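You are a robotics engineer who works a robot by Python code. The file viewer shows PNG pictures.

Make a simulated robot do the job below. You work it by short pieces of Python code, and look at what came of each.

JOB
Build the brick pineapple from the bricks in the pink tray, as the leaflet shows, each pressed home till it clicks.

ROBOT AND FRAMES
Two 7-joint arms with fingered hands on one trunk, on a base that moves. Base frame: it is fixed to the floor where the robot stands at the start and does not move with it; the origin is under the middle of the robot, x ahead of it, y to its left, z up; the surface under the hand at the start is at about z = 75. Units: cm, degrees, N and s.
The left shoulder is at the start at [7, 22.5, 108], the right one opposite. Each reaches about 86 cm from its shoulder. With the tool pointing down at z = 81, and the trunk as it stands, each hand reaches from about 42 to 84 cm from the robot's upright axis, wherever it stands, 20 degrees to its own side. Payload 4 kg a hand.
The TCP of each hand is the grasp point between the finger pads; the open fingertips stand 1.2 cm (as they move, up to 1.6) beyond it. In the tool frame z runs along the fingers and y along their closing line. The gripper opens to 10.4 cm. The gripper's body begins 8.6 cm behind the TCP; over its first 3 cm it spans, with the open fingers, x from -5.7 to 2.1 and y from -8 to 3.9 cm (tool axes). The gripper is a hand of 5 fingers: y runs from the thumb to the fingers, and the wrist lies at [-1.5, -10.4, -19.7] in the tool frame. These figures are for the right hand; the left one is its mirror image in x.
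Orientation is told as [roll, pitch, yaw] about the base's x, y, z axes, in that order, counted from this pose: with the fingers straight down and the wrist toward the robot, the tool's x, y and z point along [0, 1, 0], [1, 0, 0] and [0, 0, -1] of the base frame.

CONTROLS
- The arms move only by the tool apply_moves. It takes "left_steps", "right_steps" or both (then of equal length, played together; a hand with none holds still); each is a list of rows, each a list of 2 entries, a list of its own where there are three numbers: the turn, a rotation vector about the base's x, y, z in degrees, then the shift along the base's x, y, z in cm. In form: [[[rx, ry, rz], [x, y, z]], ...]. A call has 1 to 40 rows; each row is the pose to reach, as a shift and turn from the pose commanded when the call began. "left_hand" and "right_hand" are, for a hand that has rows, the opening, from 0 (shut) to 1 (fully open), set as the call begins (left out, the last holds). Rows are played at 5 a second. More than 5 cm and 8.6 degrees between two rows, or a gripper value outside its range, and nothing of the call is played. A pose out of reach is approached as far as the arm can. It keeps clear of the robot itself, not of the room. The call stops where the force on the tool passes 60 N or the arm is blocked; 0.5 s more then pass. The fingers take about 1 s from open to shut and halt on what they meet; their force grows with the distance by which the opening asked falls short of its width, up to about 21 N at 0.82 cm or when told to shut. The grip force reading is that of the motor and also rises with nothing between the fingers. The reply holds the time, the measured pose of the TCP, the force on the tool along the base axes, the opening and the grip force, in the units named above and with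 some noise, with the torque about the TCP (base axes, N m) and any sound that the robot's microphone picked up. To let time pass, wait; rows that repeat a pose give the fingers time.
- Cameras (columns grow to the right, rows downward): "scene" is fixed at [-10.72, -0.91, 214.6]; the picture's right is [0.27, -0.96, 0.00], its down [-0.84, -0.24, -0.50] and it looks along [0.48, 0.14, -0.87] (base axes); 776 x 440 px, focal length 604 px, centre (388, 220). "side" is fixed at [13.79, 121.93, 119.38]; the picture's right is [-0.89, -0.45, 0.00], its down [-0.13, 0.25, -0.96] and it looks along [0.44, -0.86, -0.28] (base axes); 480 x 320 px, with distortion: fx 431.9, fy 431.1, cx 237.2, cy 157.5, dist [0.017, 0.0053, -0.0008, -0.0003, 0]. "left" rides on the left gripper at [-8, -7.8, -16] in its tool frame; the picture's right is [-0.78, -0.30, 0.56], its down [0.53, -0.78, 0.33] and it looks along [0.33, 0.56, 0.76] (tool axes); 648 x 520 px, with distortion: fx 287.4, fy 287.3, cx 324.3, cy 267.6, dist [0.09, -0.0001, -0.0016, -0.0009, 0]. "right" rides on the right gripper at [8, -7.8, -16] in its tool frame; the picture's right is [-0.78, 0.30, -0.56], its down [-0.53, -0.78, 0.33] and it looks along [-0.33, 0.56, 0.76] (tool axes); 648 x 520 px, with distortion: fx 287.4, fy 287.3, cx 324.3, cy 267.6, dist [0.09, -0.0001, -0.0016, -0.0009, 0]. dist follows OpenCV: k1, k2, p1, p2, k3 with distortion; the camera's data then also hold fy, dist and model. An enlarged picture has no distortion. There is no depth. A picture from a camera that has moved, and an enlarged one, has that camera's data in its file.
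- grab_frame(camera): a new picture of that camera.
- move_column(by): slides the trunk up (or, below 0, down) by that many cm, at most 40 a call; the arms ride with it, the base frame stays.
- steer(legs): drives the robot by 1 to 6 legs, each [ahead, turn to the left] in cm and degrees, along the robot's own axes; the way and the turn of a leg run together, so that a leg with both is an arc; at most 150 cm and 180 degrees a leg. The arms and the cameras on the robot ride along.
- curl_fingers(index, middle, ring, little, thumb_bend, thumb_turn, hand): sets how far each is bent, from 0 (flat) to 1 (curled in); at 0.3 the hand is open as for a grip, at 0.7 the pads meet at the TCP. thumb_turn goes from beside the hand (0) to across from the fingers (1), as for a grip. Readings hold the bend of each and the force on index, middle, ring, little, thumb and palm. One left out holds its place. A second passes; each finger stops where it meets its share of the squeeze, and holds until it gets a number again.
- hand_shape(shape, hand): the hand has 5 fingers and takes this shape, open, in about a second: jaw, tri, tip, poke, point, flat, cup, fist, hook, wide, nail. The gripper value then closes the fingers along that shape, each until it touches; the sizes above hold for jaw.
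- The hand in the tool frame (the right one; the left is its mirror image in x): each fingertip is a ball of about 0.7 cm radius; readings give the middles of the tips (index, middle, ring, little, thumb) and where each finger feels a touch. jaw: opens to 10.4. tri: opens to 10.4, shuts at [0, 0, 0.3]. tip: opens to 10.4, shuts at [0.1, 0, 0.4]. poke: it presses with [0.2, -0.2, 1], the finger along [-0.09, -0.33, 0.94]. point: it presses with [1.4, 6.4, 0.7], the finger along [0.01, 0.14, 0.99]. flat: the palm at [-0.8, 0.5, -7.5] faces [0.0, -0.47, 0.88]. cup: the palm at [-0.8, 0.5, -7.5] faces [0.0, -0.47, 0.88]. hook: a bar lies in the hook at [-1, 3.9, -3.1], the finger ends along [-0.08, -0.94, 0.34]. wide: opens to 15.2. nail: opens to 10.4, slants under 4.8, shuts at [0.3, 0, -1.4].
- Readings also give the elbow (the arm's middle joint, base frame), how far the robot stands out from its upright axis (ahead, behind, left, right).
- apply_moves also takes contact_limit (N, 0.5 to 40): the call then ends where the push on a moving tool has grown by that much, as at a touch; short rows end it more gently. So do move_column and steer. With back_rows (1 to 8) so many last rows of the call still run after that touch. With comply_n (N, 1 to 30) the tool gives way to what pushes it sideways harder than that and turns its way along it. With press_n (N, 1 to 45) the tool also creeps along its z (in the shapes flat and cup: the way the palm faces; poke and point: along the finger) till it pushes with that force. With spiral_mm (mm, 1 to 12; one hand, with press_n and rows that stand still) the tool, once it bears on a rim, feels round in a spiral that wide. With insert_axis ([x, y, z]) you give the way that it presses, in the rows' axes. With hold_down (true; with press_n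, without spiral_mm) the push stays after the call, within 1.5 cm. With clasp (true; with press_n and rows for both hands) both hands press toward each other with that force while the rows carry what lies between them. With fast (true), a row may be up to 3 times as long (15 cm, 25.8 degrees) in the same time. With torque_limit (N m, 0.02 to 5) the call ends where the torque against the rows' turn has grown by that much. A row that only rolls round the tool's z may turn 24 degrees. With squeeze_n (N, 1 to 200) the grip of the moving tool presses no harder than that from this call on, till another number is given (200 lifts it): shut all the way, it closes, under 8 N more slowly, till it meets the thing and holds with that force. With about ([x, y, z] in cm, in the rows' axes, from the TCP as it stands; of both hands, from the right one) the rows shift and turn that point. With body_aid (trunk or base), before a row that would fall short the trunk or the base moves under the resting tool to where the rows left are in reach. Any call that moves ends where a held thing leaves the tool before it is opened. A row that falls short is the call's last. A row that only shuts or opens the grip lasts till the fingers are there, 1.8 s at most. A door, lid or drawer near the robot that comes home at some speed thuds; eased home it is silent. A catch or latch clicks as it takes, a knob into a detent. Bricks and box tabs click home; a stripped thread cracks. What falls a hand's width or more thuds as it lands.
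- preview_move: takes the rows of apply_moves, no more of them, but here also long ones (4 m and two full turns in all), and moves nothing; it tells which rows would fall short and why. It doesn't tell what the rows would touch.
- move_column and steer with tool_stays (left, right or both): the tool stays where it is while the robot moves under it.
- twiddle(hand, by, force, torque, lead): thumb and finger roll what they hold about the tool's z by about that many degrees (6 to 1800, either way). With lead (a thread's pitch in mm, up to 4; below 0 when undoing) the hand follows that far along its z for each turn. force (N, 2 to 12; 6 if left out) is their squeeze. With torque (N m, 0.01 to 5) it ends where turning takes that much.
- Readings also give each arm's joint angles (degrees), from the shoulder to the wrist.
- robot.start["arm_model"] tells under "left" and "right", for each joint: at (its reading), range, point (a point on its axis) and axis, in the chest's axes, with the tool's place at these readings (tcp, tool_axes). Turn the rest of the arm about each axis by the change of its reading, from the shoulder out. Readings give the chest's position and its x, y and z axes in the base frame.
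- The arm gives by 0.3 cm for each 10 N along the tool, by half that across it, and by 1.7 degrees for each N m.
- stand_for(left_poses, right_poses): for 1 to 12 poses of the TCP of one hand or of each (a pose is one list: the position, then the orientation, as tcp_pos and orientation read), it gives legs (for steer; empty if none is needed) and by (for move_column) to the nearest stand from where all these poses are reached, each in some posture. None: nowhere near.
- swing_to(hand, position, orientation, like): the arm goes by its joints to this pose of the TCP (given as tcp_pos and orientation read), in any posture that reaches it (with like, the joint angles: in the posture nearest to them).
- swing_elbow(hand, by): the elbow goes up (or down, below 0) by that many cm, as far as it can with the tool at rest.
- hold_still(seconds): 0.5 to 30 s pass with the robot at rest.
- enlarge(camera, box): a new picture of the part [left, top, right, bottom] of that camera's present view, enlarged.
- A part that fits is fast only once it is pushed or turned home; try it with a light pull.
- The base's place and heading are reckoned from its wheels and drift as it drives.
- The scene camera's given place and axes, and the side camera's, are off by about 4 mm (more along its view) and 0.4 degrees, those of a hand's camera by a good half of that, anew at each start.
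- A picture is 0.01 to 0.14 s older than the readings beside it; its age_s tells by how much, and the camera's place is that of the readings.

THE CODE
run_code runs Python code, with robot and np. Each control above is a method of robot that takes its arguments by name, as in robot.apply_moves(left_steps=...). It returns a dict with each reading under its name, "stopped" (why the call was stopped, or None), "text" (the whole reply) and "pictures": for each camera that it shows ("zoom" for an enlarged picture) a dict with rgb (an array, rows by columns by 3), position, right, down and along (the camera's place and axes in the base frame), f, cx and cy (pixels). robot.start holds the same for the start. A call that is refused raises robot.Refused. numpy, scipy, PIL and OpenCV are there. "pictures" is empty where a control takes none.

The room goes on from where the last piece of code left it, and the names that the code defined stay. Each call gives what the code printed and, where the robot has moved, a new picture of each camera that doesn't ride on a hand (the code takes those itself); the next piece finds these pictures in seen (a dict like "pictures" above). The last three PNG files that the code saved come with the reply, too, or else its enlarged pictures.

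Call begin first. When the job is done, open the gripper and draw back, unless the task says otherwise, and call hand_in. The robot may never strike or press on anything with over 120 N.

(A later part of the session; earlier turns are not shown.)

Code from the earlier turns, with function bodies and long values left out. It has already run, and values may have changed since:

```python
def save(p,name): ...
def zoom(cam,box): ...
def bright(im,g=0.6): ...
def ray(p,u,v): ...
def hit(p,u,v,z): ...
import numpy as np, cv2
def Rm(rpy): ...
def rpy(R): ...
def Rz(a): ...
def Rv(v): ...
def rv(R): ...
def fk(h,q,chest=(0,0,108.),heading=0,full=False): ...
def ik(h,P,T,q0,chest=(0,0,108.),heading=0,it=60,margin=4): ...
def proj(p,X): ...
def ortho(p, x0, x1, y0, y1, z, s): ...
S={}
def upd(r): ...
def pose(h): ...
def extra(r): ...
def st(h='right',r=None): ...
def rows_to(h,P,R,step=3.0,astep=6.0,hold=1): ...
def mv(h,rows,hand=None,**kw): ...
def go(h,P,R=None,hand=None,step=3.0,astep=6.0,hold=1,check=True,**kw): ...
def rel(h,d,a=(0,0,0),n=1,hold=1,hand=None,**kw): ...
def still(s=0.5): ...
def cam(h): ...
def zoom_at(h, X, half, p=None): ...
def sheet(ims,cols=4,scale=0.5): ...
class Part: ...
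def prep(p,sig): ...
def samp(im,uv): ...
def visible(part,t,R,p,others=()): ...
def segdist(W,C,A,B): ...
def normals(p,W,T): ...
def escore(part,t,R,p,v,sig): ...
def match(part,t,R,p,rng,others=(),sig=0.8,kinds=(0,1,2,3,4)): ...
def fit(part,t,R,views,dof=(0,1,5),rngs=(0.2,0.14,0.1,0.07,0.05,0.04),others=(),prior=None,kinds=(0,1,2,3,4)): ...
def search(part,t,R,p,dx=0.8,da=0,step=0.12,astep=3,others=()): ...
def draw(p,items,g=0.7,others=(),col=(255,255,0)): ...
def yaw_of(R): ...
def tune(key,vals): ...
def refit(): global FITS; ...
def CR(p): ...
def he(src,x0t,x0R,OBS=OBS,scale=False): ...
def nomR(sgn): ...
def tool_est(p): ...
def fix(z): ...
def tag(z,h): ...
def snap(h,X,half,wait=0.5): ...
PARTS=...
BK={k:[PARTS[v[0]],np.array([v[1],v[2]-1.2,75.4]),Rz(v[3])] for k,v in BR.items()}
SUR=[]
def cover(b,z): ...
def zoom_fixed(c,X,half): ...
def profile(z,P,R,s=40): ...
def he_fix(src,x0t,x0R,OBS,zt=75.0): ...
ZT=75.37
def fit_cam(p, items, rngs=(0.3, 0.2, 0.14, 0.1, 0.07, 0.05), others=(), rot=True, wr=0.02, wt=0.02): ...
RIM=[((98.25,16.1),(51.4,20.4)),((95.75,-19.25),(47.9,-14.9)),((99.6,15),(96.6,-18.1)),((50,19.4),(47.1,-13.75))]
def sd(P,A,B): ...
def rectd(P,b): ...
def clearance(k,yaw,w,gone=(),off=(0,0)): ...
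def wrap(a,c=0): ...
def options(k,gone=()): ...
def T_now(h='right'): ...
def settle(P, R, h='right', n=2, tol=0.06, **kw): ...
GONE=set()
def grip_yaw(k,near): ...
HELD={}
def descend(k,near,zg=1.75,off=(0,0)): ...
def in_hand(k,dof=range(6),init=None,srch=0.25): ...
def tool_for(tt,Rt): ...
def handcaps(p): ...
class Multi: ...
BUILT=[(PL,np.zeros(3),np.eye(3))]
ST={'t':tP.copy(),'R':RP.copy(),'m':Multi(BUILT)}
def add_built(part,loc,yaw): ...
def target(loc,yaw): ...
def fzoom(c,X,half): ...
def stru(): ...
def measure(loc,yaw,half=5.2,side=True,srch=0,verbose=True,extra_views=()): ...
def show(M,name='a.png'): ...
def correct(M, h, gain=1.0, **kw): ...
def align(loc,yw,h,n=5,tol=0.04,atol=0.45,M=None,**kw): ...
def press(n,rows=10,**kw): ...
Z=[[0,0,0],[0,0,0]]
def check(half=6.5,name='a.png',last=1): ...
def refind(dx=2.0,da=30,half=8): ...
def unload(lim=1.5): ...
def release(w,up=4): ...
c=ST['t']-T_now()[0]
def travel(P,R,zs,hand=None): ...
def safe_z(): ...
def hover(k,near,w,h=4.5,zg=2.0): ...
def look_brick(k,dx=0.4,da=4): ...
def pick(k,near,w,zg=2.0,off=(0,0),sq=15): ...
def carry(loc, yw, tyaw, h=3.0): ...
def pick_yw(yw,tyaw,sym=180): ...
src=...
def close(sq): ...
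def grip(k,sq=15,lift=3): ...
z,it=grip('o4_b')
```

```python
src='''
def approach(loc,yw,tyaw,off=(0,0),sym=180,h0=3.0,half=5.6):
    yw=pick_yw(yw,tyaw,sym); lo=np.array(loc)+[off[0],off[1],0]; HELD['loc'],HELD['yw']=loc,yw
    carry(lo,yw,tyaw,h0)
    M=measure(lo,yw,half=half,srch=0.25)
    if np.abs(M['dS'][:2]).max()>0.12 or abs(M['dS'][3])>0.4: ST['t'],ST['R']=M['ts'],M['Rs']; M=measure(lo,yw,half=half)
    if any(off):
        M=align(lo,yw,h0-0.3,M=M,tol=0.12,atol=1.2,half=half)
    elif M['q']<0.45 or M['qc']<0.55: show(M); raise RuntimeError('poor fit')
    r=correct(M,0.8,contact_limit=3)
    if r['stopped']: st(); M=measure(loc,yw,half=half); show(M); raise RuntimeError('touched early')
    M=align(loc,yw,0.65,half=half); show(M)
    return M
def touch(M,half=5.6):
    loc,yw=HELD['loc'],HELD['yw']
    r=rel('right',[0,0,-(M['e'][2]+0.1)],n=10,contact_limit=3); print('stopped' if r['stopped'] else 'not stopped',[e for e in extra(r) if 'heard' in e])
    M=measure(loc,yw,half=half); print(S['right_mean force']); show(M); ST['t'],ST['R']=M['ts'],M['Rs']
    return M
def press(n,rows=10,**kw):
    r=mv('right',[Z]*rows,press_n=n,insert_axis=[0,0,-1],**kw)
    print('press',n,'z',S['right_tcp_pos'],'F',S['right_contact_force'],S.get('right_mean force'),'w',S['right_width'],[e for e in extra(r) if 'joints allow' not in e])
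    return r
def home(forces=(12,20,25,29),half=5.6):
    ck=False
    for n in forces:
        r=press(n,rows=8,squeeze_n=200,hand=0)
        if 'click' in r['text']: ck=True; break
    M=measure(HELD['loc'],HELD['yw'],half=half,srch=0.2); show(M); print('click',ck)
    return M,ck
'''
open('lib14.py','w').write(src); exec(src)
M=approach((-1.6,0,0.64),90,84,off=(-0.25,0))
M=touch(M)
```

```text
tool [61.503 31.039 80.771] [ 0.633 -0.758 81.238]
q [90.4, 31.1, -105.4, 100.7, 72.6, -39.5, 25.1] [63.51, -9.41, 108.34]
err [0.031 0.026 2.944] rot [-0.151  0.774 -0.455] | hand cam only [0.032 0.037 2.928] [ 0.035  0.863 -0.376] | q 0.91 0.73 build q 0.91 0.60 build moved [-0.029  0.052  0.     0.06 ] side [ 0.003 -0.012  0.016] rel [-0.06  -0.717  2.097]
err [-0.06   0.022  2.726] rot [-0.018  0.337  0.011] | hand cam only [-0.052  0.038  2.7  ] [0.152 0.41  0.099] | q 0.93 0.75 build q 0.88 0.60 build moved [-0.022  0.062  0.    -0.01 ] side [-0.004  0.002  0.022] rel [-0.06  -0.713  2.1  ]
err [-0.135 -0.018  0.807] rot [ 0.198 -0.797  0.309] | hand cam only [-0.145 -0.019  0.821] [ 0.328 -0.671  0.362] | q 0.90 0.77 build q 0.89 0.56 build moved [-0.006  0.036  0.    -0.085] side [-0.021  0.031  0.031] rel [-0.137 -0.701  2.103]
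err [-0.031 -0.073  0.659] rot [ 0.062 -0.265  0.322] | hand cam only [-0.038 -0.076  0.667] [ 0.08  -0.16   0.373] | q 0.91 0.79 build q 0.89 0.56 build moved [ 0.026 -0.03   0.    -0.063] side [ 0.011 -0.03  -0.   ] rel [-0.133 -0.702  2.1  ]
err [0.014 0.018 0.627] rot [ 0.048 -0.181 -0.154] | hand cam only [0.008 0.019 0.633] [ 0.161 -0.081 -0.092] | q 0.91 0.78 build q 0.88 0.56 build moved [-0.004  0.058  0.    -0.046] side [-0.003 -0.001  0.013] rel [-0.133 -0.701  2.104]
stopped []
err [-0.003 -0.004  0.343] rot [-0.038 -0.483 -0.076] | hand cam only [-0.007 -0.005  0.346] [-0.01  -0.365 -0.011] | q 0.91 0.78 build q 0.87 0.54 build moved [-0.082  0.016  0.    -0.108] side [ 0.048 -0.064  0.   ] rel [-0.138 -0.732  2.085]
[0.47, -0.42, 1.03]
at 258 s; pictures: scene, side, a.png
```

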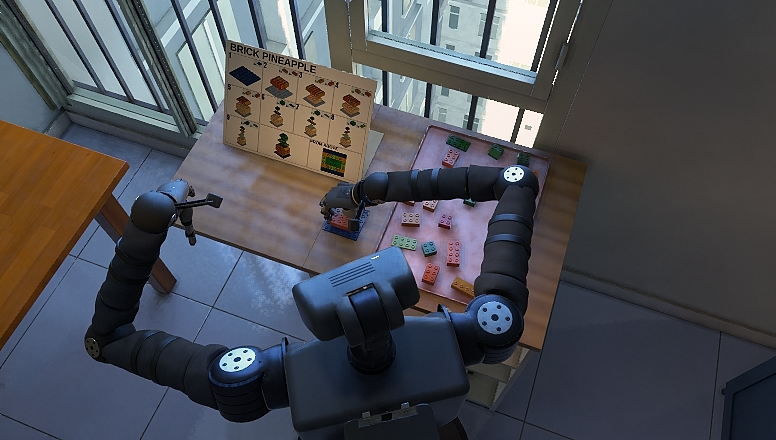

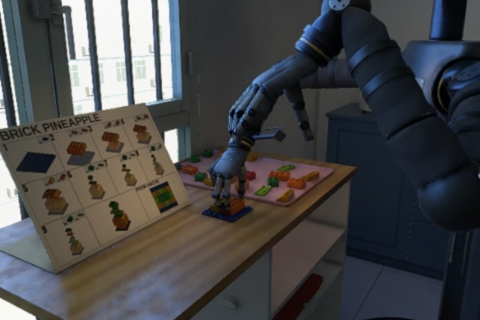

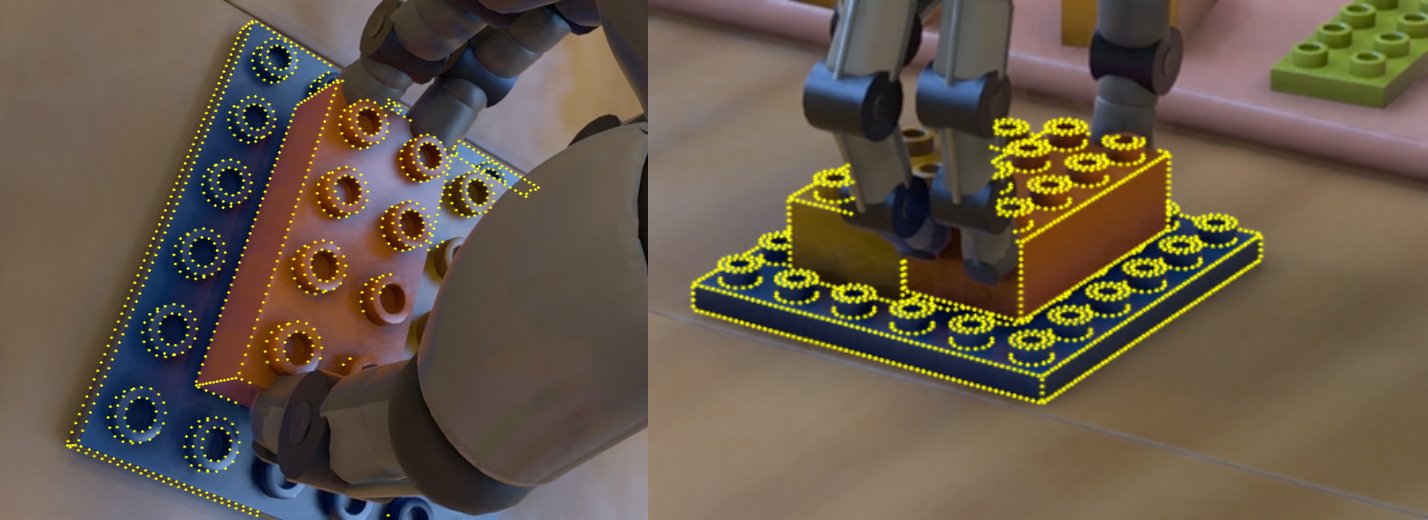

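```python
M,ck=home(); st(); print(S['right_fingertips'],S.get('right_touch'))
```

```text
press 12 z [61.61, 31.34, 77.88] F [0.0, -2.5, 11.9] [0.09, -2.39, 9.87] w 4.73 []
press 20 z [61.56, 31.29, 77.62] F [0.4, -3.7, 19.3] [-0.47, -2.71, 17.15] w 4.79 []
press 25 z [61.58, 31.39, 77.14] F [-0.6, -3.1, 25.3] [-0.03, -2.59, 21.79] w 4.79 []
press 29 z [61.56, 31.42, 77.1] F [0.2, -2.9, 28.5] [0.51, -3.17, 28.21] w 4.82 []
err [-0.115  0.08  -0.458] rot [-0.987  2.862 -0.302] | hand cam only [-0.063  0.086 -0.461] [-0.985  1.817 -0.337] | q 0.43 0.32 build q 0.85 0.58 build moved [-0.018  0.09   0.    -0.035] side [-0.053 -0.007  0.04 ] rel [-0.166 -0.84   1.948]
click False
r pos [61.56, 31.43, 77.1] ori [0.0, -0.3, 81.1] F [1.0, -3.5, 28.3] w 4.82 ff [11.2, 7.5, 0.1, 0.1, 33.0, 0.0] stop: None []
[[0.89, 2.35, 0.39], [-0.88, 2.55, 0.2], [-2.52, -0.44, -6.52], [-3.51, -0.64, -7.0], [-0.01, -4.2, 0.3]] [[0.92, 2.4, 0.36], [-1.04, 2.42, 0.62], None, None, [-0.04, -4.32, 0.48]]
at 266 s; pictures: scene, side, a.png
```

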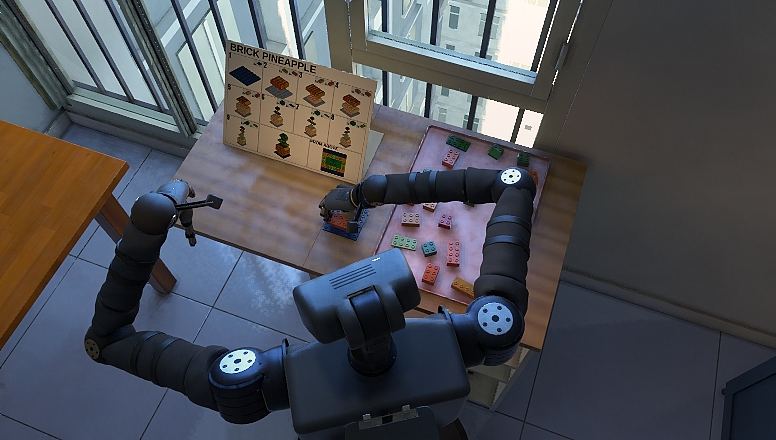

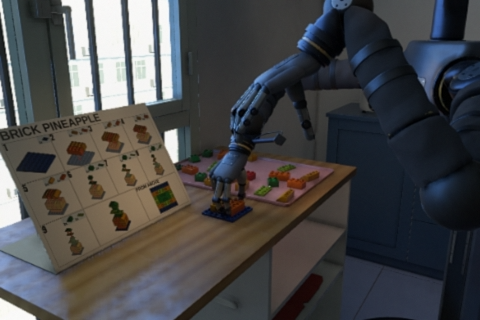

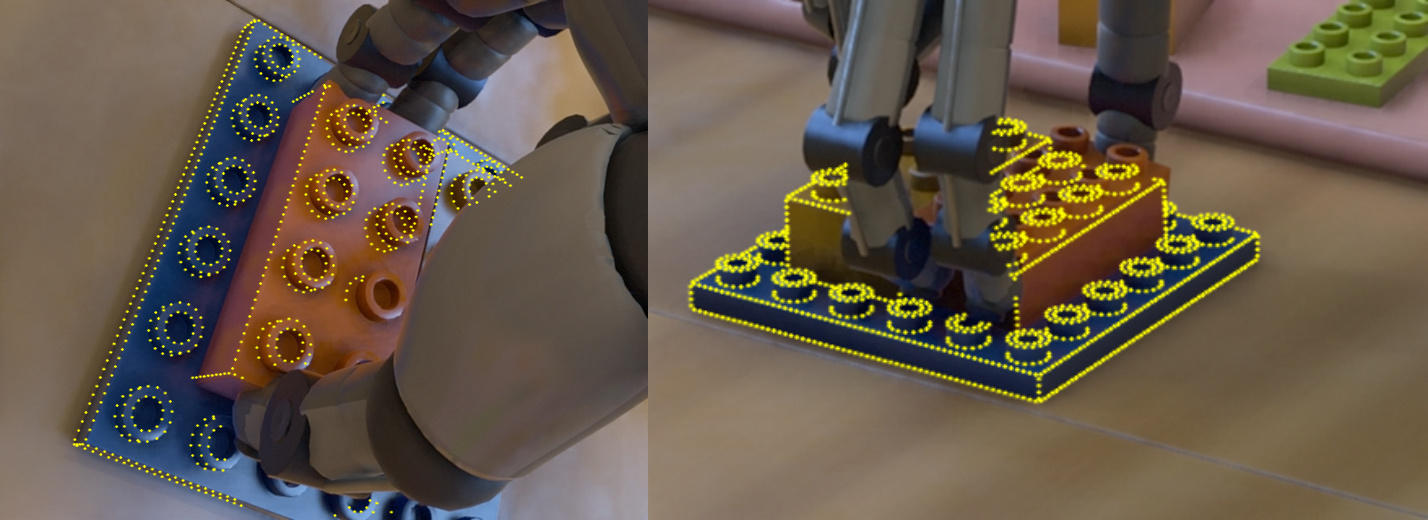

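```python
src='''
def seat(loc,yw,k=None,half=5.6,hs=(0,0.17,0.34),name='a.png'):
    # pose of a brick at/near its place, independent of the hand
    part=BK[k or HELD['k']][0]; tt,Rt=target(loc,yw)
    z=snap('right',tt+[0,0,0.6],half); z['caps']=handcaps(z); oth=[(part,tt+[0,0,0.15],Rt)]
    ts,Rs,qs=fit(*stru(),[z],others=oth,rngs=(0.25,0.2,0.14,0.1,0.07,0.05,0.04))
    print('build moved',ts-ST['t'],round(yaw_of(Rs)-yaw_of(ST['R']),2),'q',round(qs,2))
    if qs>0.55: ST['t'],ST['R']=ts,Rs
    tt,Rt=target(loc,yw); oth=[(part,tt+[0,0,0.15],Rt)]
    fit_cam(z,[stru()],rngs=(0.07,0.05,0.04),others=oth,wr=0.3,wt=0.3)
    s=fzoom('side',tt+[0,0,0.3],6.0); s['caps']=z['caps']; fit_cam(s,[stru()],rngs=(0.2,0.14,0.1,0.07,0.05),others=oth,wr=0.6,wt=0.06)
    best=None
    for h in hs:
        t,R,q=fit(part,tt+[0,0,h],Rt,[z,s],dof=range(6),rngs=(0.14,0.1,0.07,0.05),others=[stru()])
        if best is None or q>best[2]: best=(t,R,q)
    t,R,q=best; e=ST['R'].T@(t-tt); a=ST['R'].T@rv(R@Rt.T); print('seat: off',e,'rot',a,'q',round(q,2))
    M=dict(z=z,s=s,it=(part,t,R),e=e,a=a,q=q)
    save(np.hstack([draw(z,[M['it'],stru()]),cv2.resize(bright(s['rgb'],0.7),(780,520),interpolation=cv2.INTER_CUBIC)]),name)
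    return M
'''
open('lib15.py','w').write(src); exec(src)
M=seat(HELD['loc'],HELD['yw'])
print(unload(3)); st(); M=seat(HELD['loc'],HELD['yw'],name='b.png')
```

```text
build moved [-0.018  0.091  0.   ] -0.03 q 0.83
seat: off [0.003 0.009 0.041] rot [ 0.417 -0.411  0.252] q 0.36
[-0.41, 0.09, 2.47]
r pos [61.69, 31.22, 77.37] ori [0.3, -0.3, 81.1] F [-0.7, 1.0, 3.4] w 4.76 ff [12.8, 8.5, 0.0, 0.0, 20.3, 0.0] stop: None []
build moved [ 0.015 -0.061  0.   ] -0.1 q 0.39
seat: off [ 0.206 -0.013  0.159] rot [ 0.561 -5.253  0.171] q 0.53
at 273 s; pictures: scene, side, a.png, b.png
```

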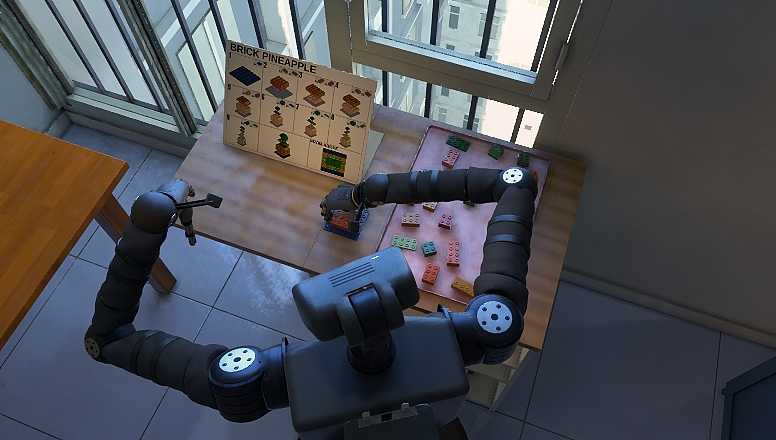

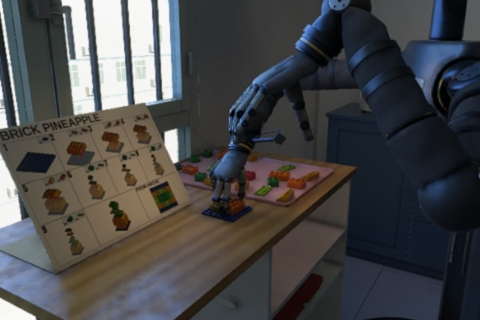

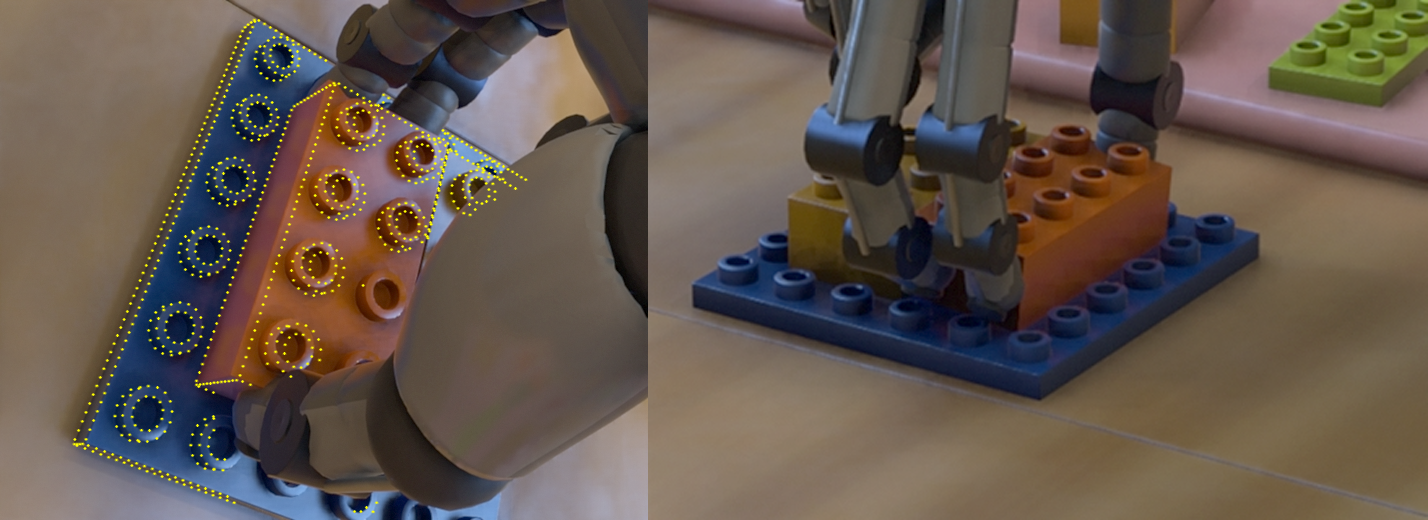

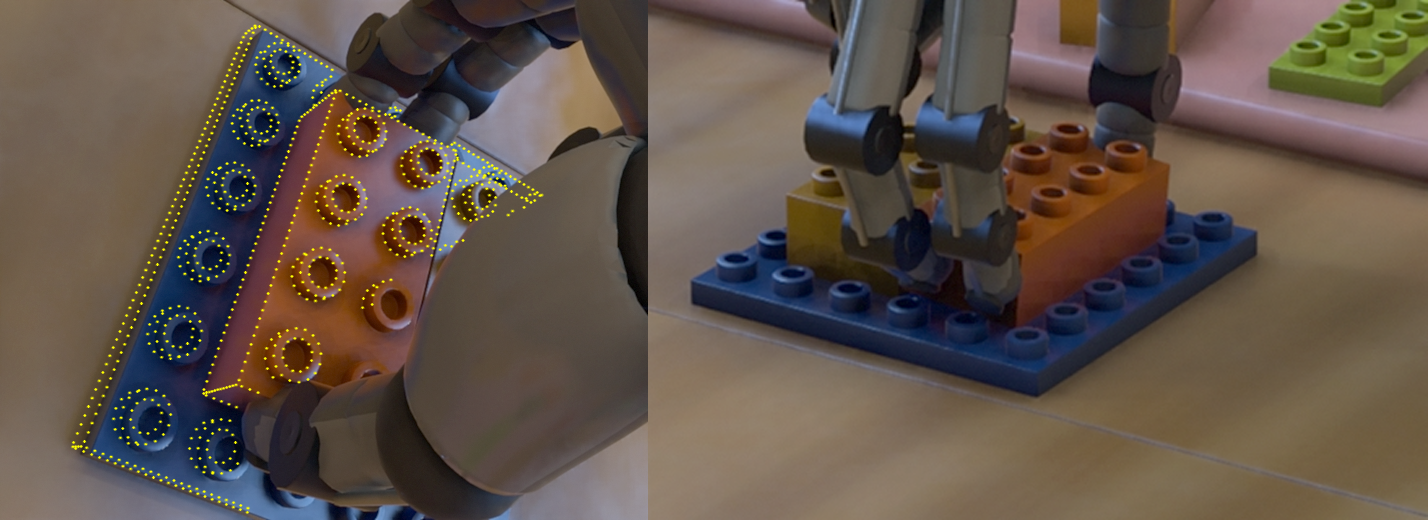

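```python
rel('right',[0,0,0.1],n=1,hold=4,hand=7.0/10.4); st()
r=rel('right',[0,0,1.5],n=5,contact_limit=3); print(r['stopped'])
rel('right',[0,0,3],n=3)
M=seat(HELD['loc'],HELD['yw'])
upd(robot.hand_shape(shape='poke',hand='right')); st(); print(S['right_fingertips'],extra(S['last']))
```

```text
r pos [61.79, 31.06, 77.31] ori [0.3, -0.4, 81.1] F [0.0, -0.5, 0.4] w 6.81 ff [0.0, 0.0, 0.1, 0.0, 0.1, 0.1] stop: None ["right joints allow a turn about the tool's z of: [160.0, -160.0]"]
None
build moved [0.077 0.101 0.   ] 0.17 q 0.31
seat: off [0.11  0.007 0.116] rot [-0.304 -2.184 -0.386] q 0.33
r pos [61.68, 31.24, 81.81] ori [0.3, -0.4, 81.1] F [0.4, -0.6, -0.4] w 0.0 ff [0.1, 0.0, 0.0, 0.1, 0.0, 0.0] stop: None []
[[0.24, 0.56, 0.52], [-0.94, -0.29, -4.19], [-2.5, -0.75, -5.04], [-3.82, -0.79, -5.69], [1.12, 0.12, -3.58]] []
at 279 s; pictures: scene, side, a.png
```

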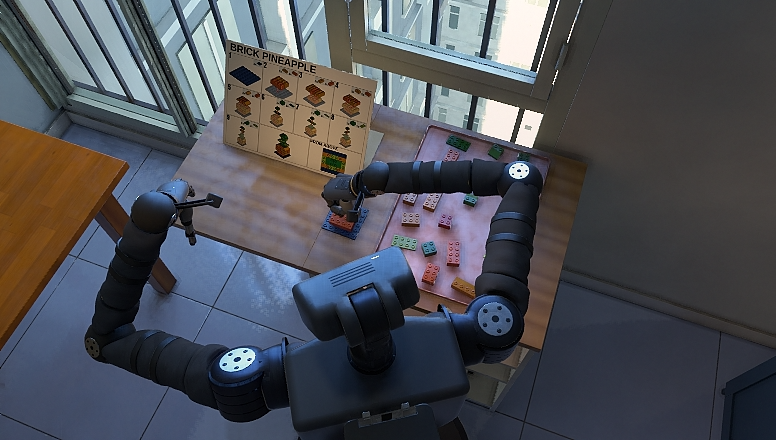

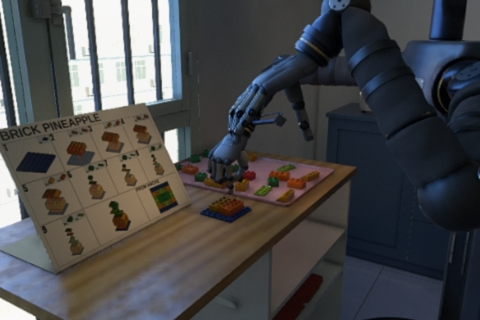

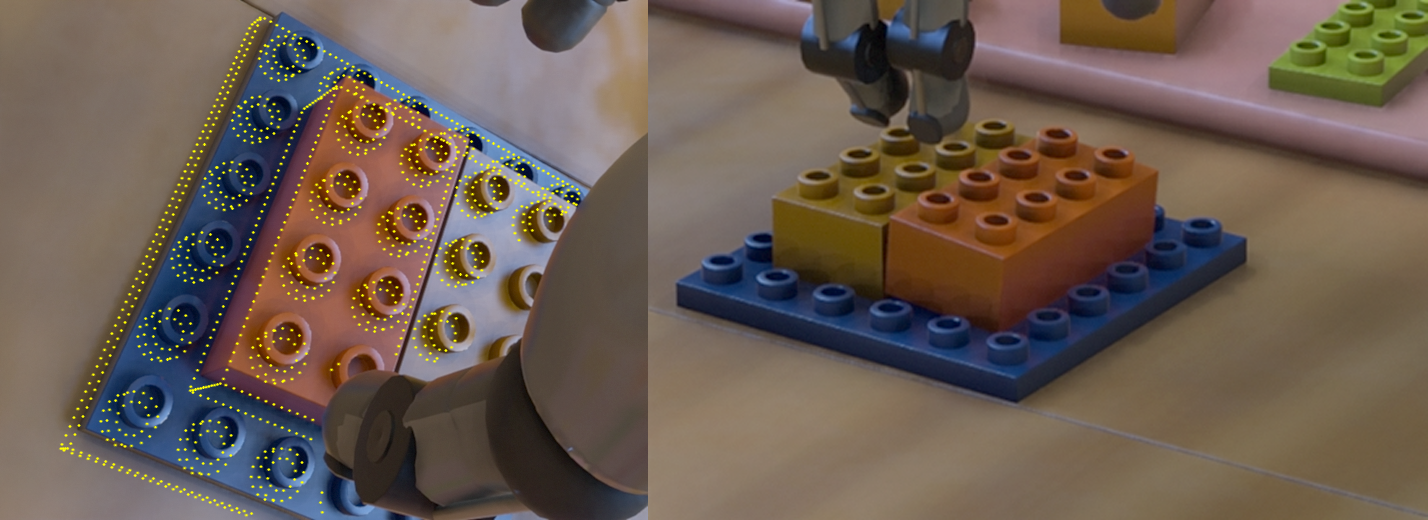

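```python
src='''
def track(z,oth_rel=(),dx=0.8,da=4):
    # finds the build in picture z; oth_rel: extra parts (part,loc,yaw) that ride with it
    m=Multi(BUILT+[(p,np.array(l,float),Rz(y)) for p,l,y in oth_rel]) if oth_rel else ST['m']
    t,R,q=fit(m,ST['t'],ST['R'],[z],rngs=(0.2,0.14,0.1,0.07,0.05,0.04))
    if q<0.62:
        t2,R2=search(m,ST['t'],ST['R'],z,dx=dx,da=da,step=0.08,astep=1.5)
        t2,R2,q2=fit(m,t2,R2,[z],rngs=(0.14,0.1,0.07,0.05,0.04))
        if q2>q: t,R,q=t2,R2,q2
    print('build',t,round(yaw_of(R),2),'moved',t-ST['t'],round(yaw_of(R)-yaw_of(ST['R']),2),'q',round(q,2))
    if q>0.5: ST['t'],ST['R']=t,R
    return q
def seat(loc,yw,k=None,half=5.6,hs=(0,0.17,0.34),name='a.png'):
    part=BK[k or HELD['k']][0]; tt,Rt=target(loc,yw)
    z=snap('right',tt+[0,0,0.6],half); z['caps']=handcaps(z)
    track(z,[(part,np.array(loc)+[0,0,0.15],yw)])
    tt,Rt=target(loc,yw); oth=[(part,tt+[0,0,0.15],Rt)]
    fit_cam(z,[stru()],rngs=(0.14,0.1,0.07,0.05,0.04),others=oth,wr=0.3,wt=0.3)
    s=fzoom('side',tt+[0,0,0.3],6.0); s['caps']=z['caps']; fit_cam(s,[stru()],rngs=(0.2,0.14,0.1,0.07,0.05),others=oth,wr=0.6,wt=0.06)
    best=None
    for h in hs:
        t,R,q=fit(part,tt+[0,0,h],Rt,[z,s],dof=range(6),rngs=(0.2,0.14,0.1,0.07,0.05),others=[stru()])
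        if best is None or q>best[2]: best=(t,R,q)
    t,R,q=best; e=ST['R'].T@(t-tt); a=ST['R'].T@rv(R@Rt.T); print('seat: off',e,'rot',a,'q',round(q,2))
    M=dict(z=z,s=s,it=(part,t,R),e=e,a=a,q=q)
    save(np.hstack([draw(z,[M['it'],stru()]),cv2.resize(bright(s['rgb'],0.7),(780,520),interpolation=cv2.INTER_CUBIC)]),name)
    return M
'''
open('lib16.py','w').write(src); exec(src)
still(1); print(S['right_fingertips'])
M=seat(HELD['loc'],HELD['yw'])
tt,Rt=target(HELD['loc'],HELD['yw']); top=tt+[0,0,1.92]
R=Rm([0,0,84]); ft=np.array(S['right_fingertips'][0]); P=top+[0,0,0.7+1.3]-R@ft
go('right',P+[0,0,1],R); print(settle(P,R)[0]-P)
r=rel('right',[0,0,-1.6],n=10,contact_limit=3); st(); print(S['right_fingertips'][0],S.get('right_touch'))
p,r_=T_now(); print('tip rel top',ST['R'].T@(p+r_@S['right_fingertips'][0]-top))
M=seat(HELD['loc'],HELD['yw'],name='b.png')
```

```text
[[0.32, -0.07, 0.18], [-0.85, -0.39, -4.7], [-2.57, -0.66, -5.51], [-3.8, -0.86, -6.27], [0.64, -0.2, -4.1]]
build [63.511 30.537 75.   ] -7.38 moved [0.294 0.227 0.   ] -1.45 q 0.63
seat: off [0.016 0.    0.141] rot [ 0.118 -5.386 -0.002] q 0.78
[ 0.051 -0.058  0.013]
r pos [62.12, 30.64, 78.79] ori [0.0, 0.4, 83.8] F [-0.8, -1.4, 1.0] w 0.0 ff [1.9, 0.0, 0.0, 0.1, 0.0, 0.0] stop: stopped in row 9 (right hand): the force on the tool changed by as much as was asked; the commanded pose now lies on the row's line, as far along as the tool got ["right joints allow a turn about the tool's z of: [170.0, -160.0]", "stopped in row 9 (right hand): the force on the tool changed by as much as was asked; the commanded pose now lies on the row's line, as far along as the tool got"]
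[0.24, 0.05, 0.35] [[0.14, 0.3, 0.91], None, None, None, None]
tip rel top [-0.023 -0.047  0.845]
build [63.66 30.56 75.  ] -7.42 moved [0.15  0.024 0.   ] -0.05 q 0.61
seat: off [0.016 0.003 0.145] rot [ 0.049 -5.483  0.012] q 0.72
at 286 s; pictures: scene, side, a.png, b.png
```

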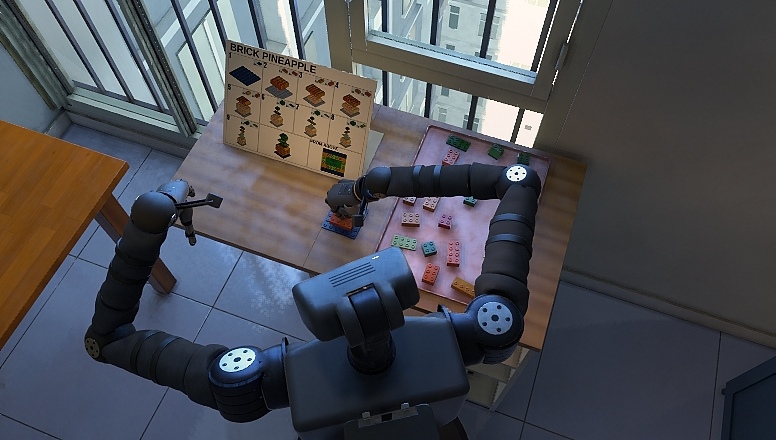

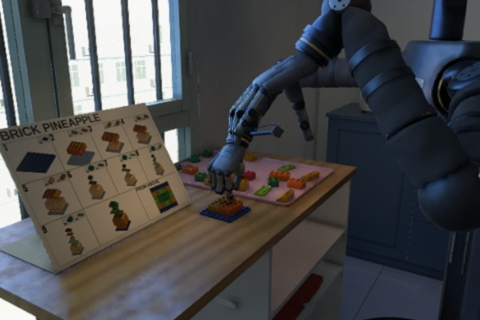

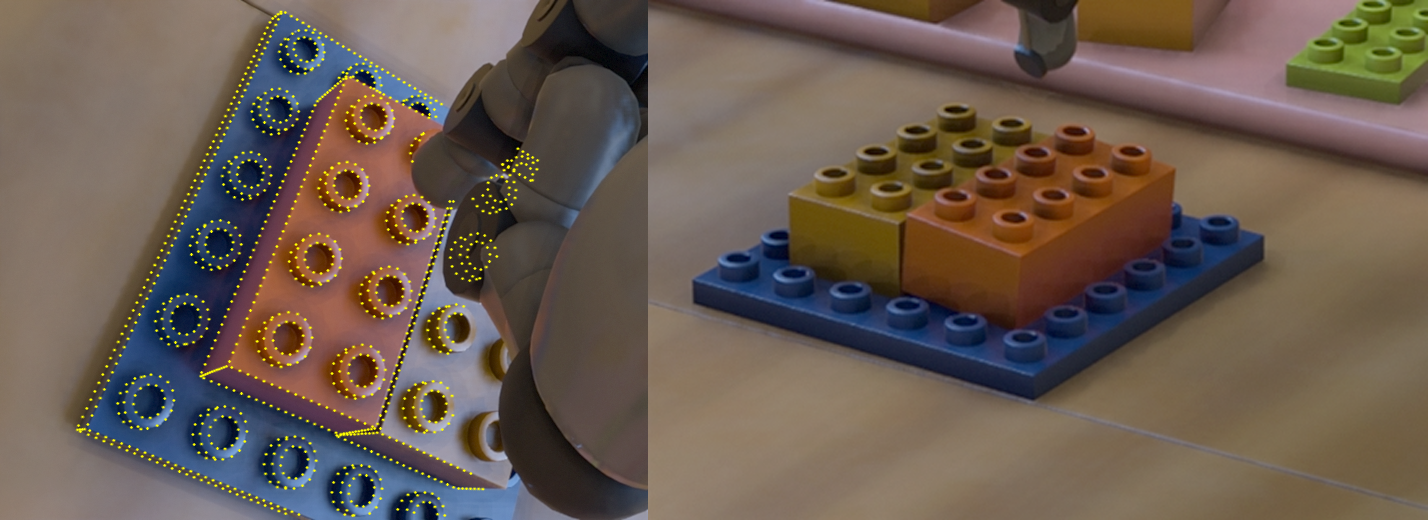

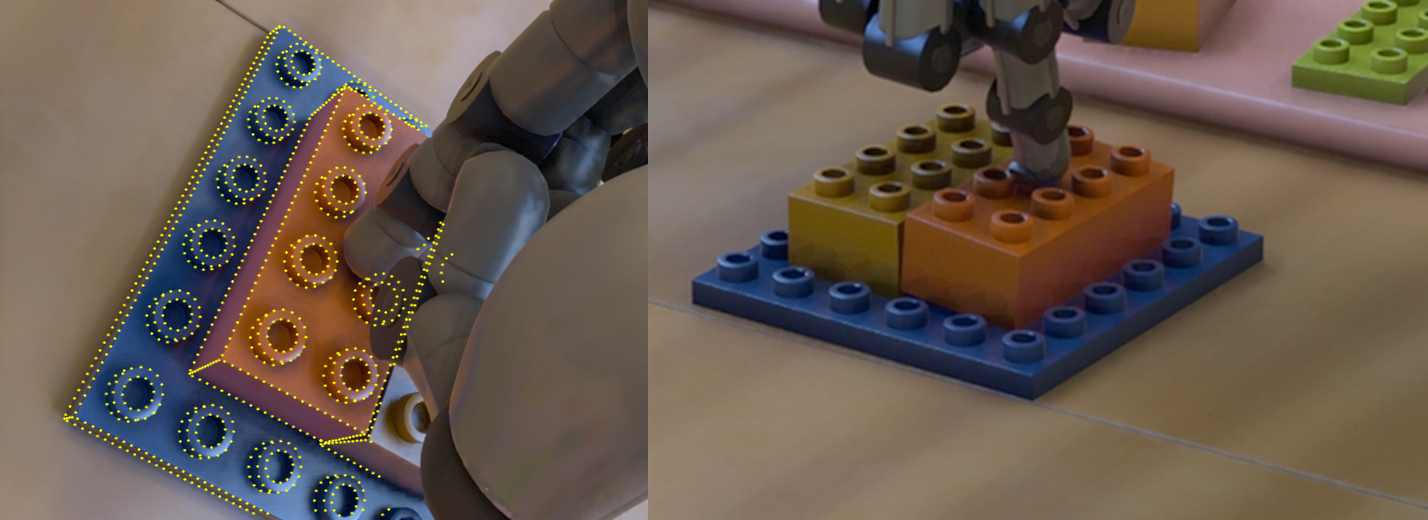

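```python
for n in (12,20,26,32):
    r=press(n,rows=8); print(S['right_fingertips'][0],S['right_finger forces'])
    if 'click' in r['text']: break
M=seat(HELD['loc'],HELD['yw'])
```

```text
press 12 z [62.27, 30.97, 78.48] F [0.0, 2.8, 8.4] [0.22, 2.08, 9.11] w 0.0 []
[0.44, -0.88, 0.0] [9.4, 0.0, 0.0, 0.0, 0.0, 0.0]
press 20 z [62.34, 30.81, 78.26] F [-0.7, 2.2, 19.9] [-0.2, 2.32, 17.85] w 0.0 []
[0.46, -1.1, -0.31] [22.8, 0.0, 0.0, 0.0, 0.0, 0.0]
press 26 z [62.3, 31.07, 78.12] F [0.1, 2.2, 27.6] [0.37, 2.01, 24.58] w 0.0 []
[0.5, -1.19, -0.4] [29.1, 0.0, 0.0, 0.0, 0.0, 0.1]
press 32 z [62.25, 30.77, 78.15] F [0.6, -8.0, 32.8] [1.31, -2.87, 32.42] w 0.0 ['heard: click']
[0.42, -1.03, -0.15] [34.6, 0.1, 0.0, 0.0, 0.1, 0.0]
build [63.609 30.13  75.   ] -7.14 moved [-0.051 -0.431  0.   ] 0.29 q 0.63
seat: off [-0.001  0.009 -0.004] rot [ 0.079 -0.055  0.02 ] q 0.64
at 294 s; pictures: scene, side, a.png
```

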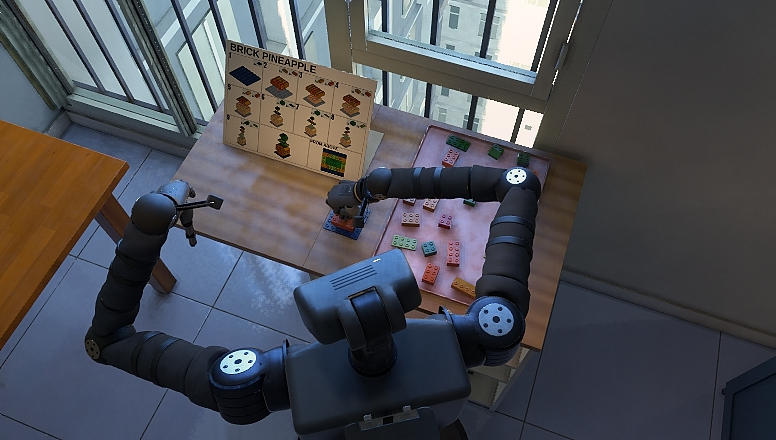

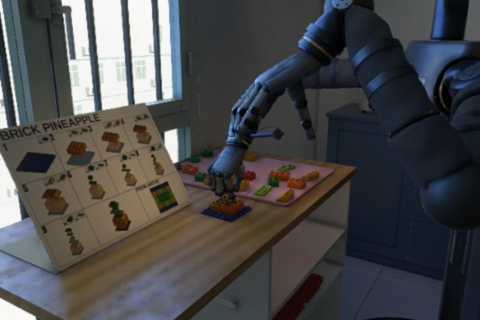

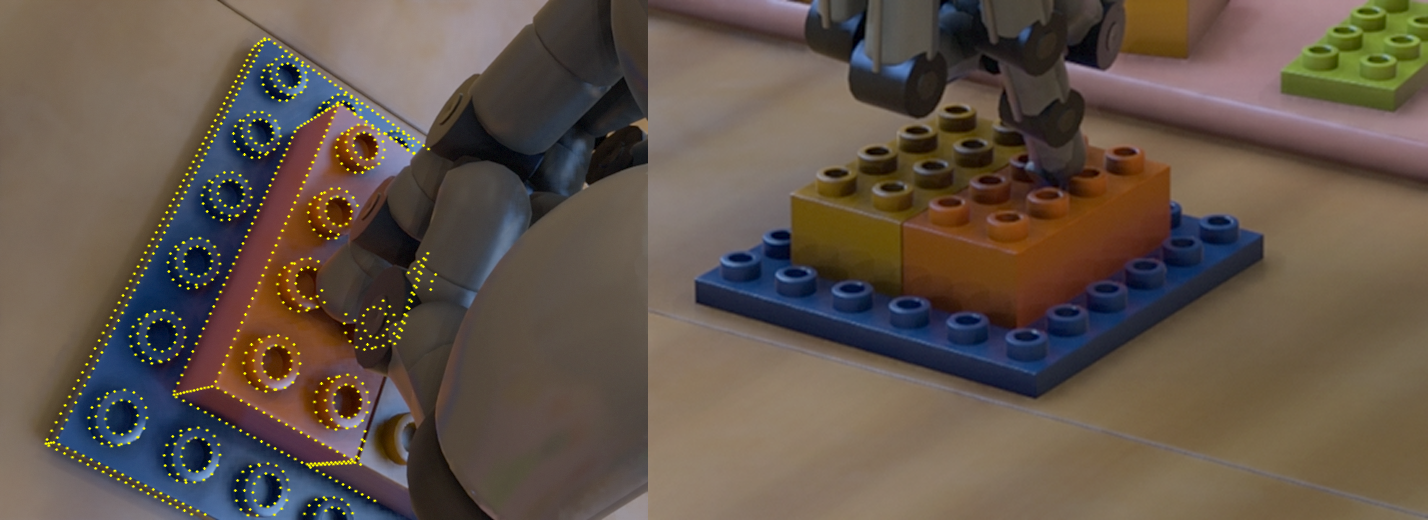

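```python
src='''
def check(half=6.5,name='a.png',last=1):
    c=ST['t']+[0,0,BUILT[-1][1][2]*0.7+0.5]
    z=snap('right',c,half); z['caps']=handcaps(z); track(z)
    fit_cam(z,[stru()],rngs=(0.07,0.05,0.04),wr=0.3,wt=0.3)
    s=fzoom('side',c,max(6,half)); s['caps']=z['caps']; xs,qs=fit_cam(s,[stru()],rngs=(0.2,0.14,0.1,0.07,0.05),wr=0.6,wt=0.06)
    for part,l,Rl in BUILT[-last:]:
        t0=ST['t']+ST['R']@l; R0_=ST['R']@Rl
        oth=[(Multi([b for b in BUILT if b[1] is not l]),ST['t'],ST['R'])]
        t,R,q=fit(part,t0,R0_,[z,s],dof=range(6),rngs=(0.2,0.14,0.1,0.07,0.05),others=oth); print('  part at',l,'off',ST['R'].T@(t-t0),rv(R@R0_.T),'q',round(q,2))
    save(np.hstack([draw(z,[stru()]),cv2.resize(bright(s['rgb'],0.7),(780,520),interpolation=cv2.INTER_CUBIC)]),name)
    return z,s
'''
open('lib17.py','w').write(src); exec(src)
rel('right',[0,0,2.2],n=8); rel('right',[2,-2,3],n=3); add_built(PARTS['4'],HELD['loc'],90)
upd(robot.hand_shape(shape='tri',hand='right'))
z,s=check(last=2)
for k in ('y4_b','y4_a','o4_c','o4_a','g2_a'): print(k,[(o[0],o[1],float(o[2]),o[3]) for o in options(k,GONE)])
```

```text
build [63.88 30.51 75.  ] -5.38 moved [0.271 0.38  0.   ] 1.75 q 0.86
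  part at [1.6  0.   0.64] off [-0.005  0.002  0.001] [-0.061  0.315 -0.049] q 0.76
  part at [-1.6   0.    0.64] off [-0.004  0.004 -0.004] [ 0.101  0.051 -0.01 ] q 0.79
y4_b [('along', -10, 0.75, 'y3_b'), ('across', 80, 0.22, 'y4_a')]
y4_a [('along', -6, -0.51, 'g2_a'), ('across', 84, -0.58, 'rim')]
o4_c [('along', 10, 0.83, 'yS_b'), ('across', 100, 0.55, 'g2_c')]
o4_a [('along', -74, -0.27, 'rim'), ('along', 106, -0.08, 'rim'), ('across', 16, 0.43, 'g2_b')]
g2_a [('along', 10, 0.59, 'y4_a'), ('across', 100, 1.28, 'rim')]
at 300 s; pictures: scene, side, a.png
```

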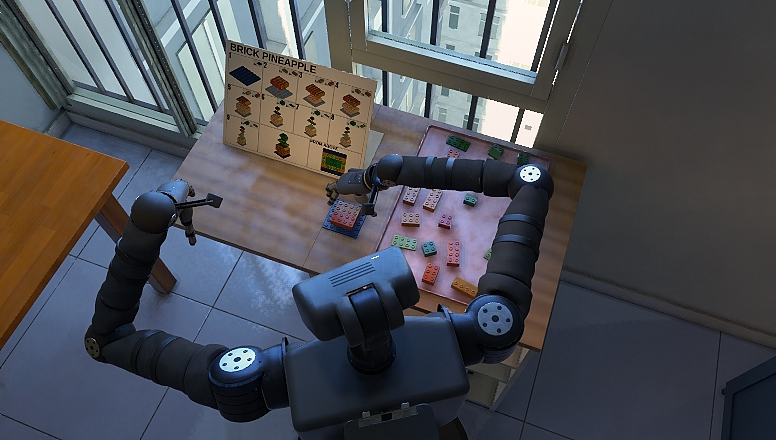

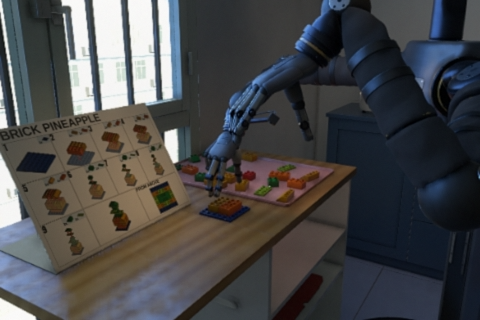

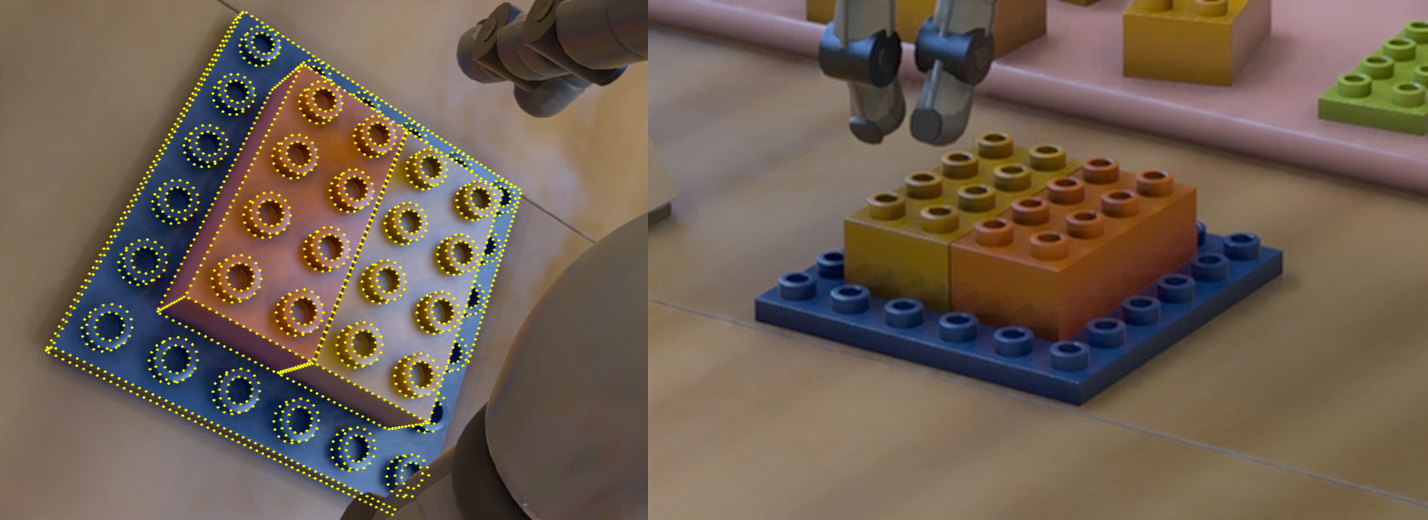

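```python
s=fzoom('side',[58,19.8,76],4.5); z=SUR[1][1]; z0=SUR[0][1]
def lines(p,sc=1):
    im=cv2.resize(bright(p['rgb'],0.7),None,fx=sc,fy=sc).copy()
    A,B=map(np.array,RIM[0])
    for zz,col in((75.0,(0,0,255)),(75.8,(0,255,0)),(76.2,(255,255,0)),(76.6,(255,0,0))):
        X=np.array([np.r_[A+(B-A)*t,zz] for t in np.linspace(0,1,120)])
        for u in proj(p,X)*sc: cv2.circle(im,(int(u[0]),int(u[1])),1,col,-1)
    return im
save(lines(s,2),'a.png'); save(np.hstack([lines(z),lines(z0)]),'b.png')
```

```text
at 300 s; pictures: a.png, b.png
```

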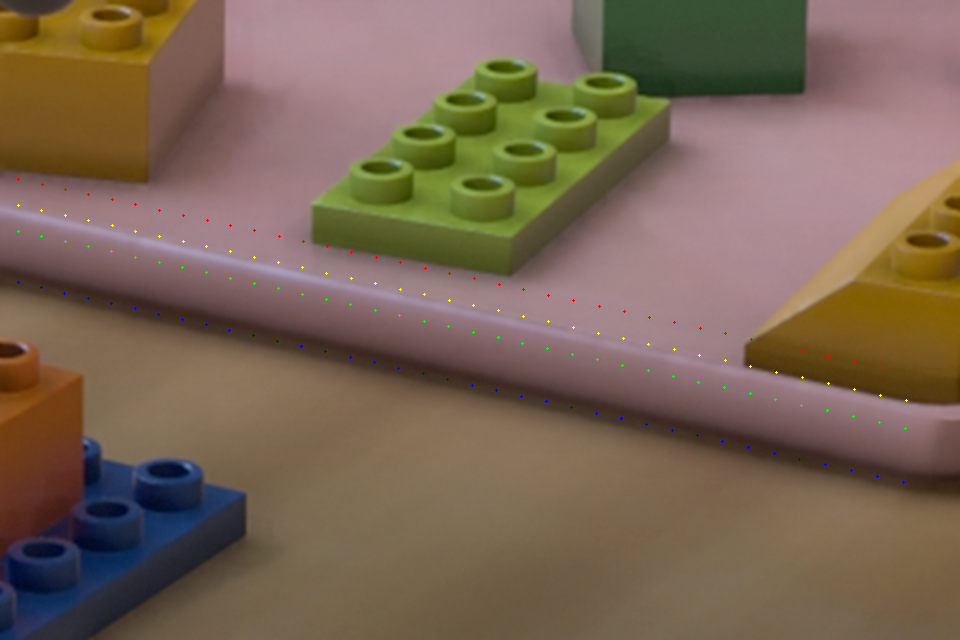

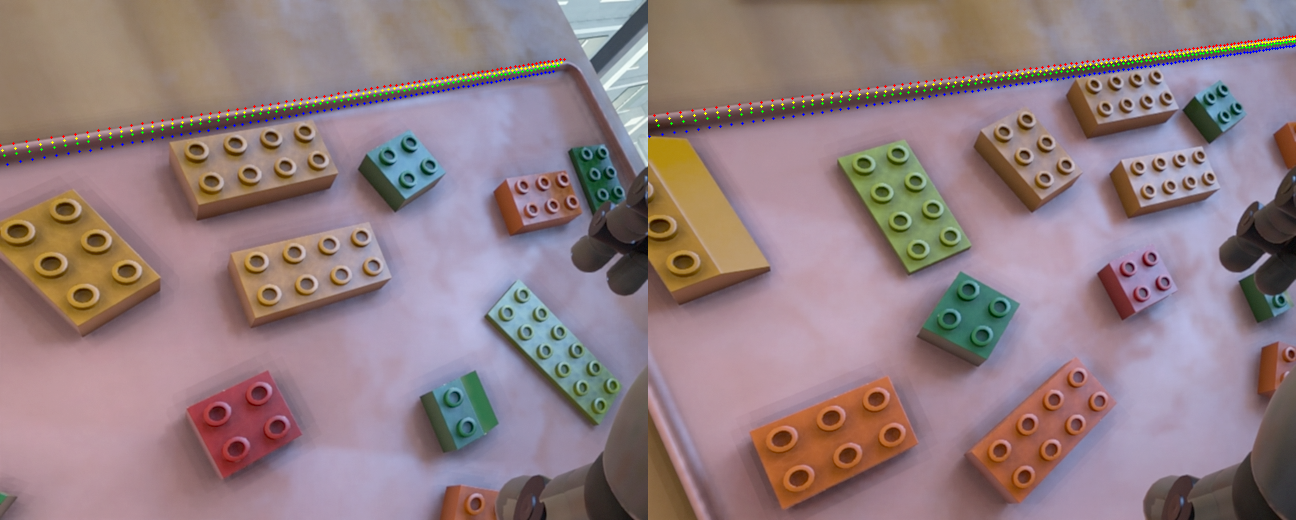

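```python
pick('y4_b',80,3.9)
```

```text
q [85.1, 62.9, -97.2, 96.2, 102.7, -44.5, -26.7] elbow [58.74, -27.15, 107.74]
y4_b seen [74.822  9.339 75.37 ] -9.96 q 0.98 moved [0.002 0.039 0.   ]
at [ 0.061 -0.027  0.096] [-0.221 -0.124  0.013]
expected [0.073 0.012 2.096]
  w 0.8 gf 15.2 [0.1, 1.1, 0.0, 0.0, 0.0, 0.0] [[0.89, 0.05, 0.19], [-0.98, 0.27, 0.04], [0.1, 0.33, -0.48]] [0.34, 0.86, 10.7]
  w 0.01 gf 7.0 [0.0, 0.1, 0.0, 0.0, 0.0, 0.1] [[0.96, 0.4, 0.38], [-0.88, 0.16, 0.23], [0.11, -0.14, 0.17]] [0.46, 1.78, 6.83]
  w 0.01 gf 15.0 [0.1, 0.1, 0.0, 0.1, 0.0, 0.1] [[0.75, 0.11, 0.25], [-0.9, 0.09, 0.33], [0.05, 0.0, 0.05]] [0.15, -0.04, 0.14]
[None, [-1.01, 0.04, 0.38], None, None, None]
r pos [74.86, 9.26, 77.39] ori [-0.1, -0.3, 79.9] F [0.5, 0.0, 0.9] w 0.01 ff [0.0, 0.1, 0.0, 0.0, 0.1, 0.1] stop: None []
in hand [-0.645 -0.171  2.511] world tilt/yaw [ 0.937 -1.892 -7.267] q 0.16
at 313 s; pictures: scene, side, a.png
```

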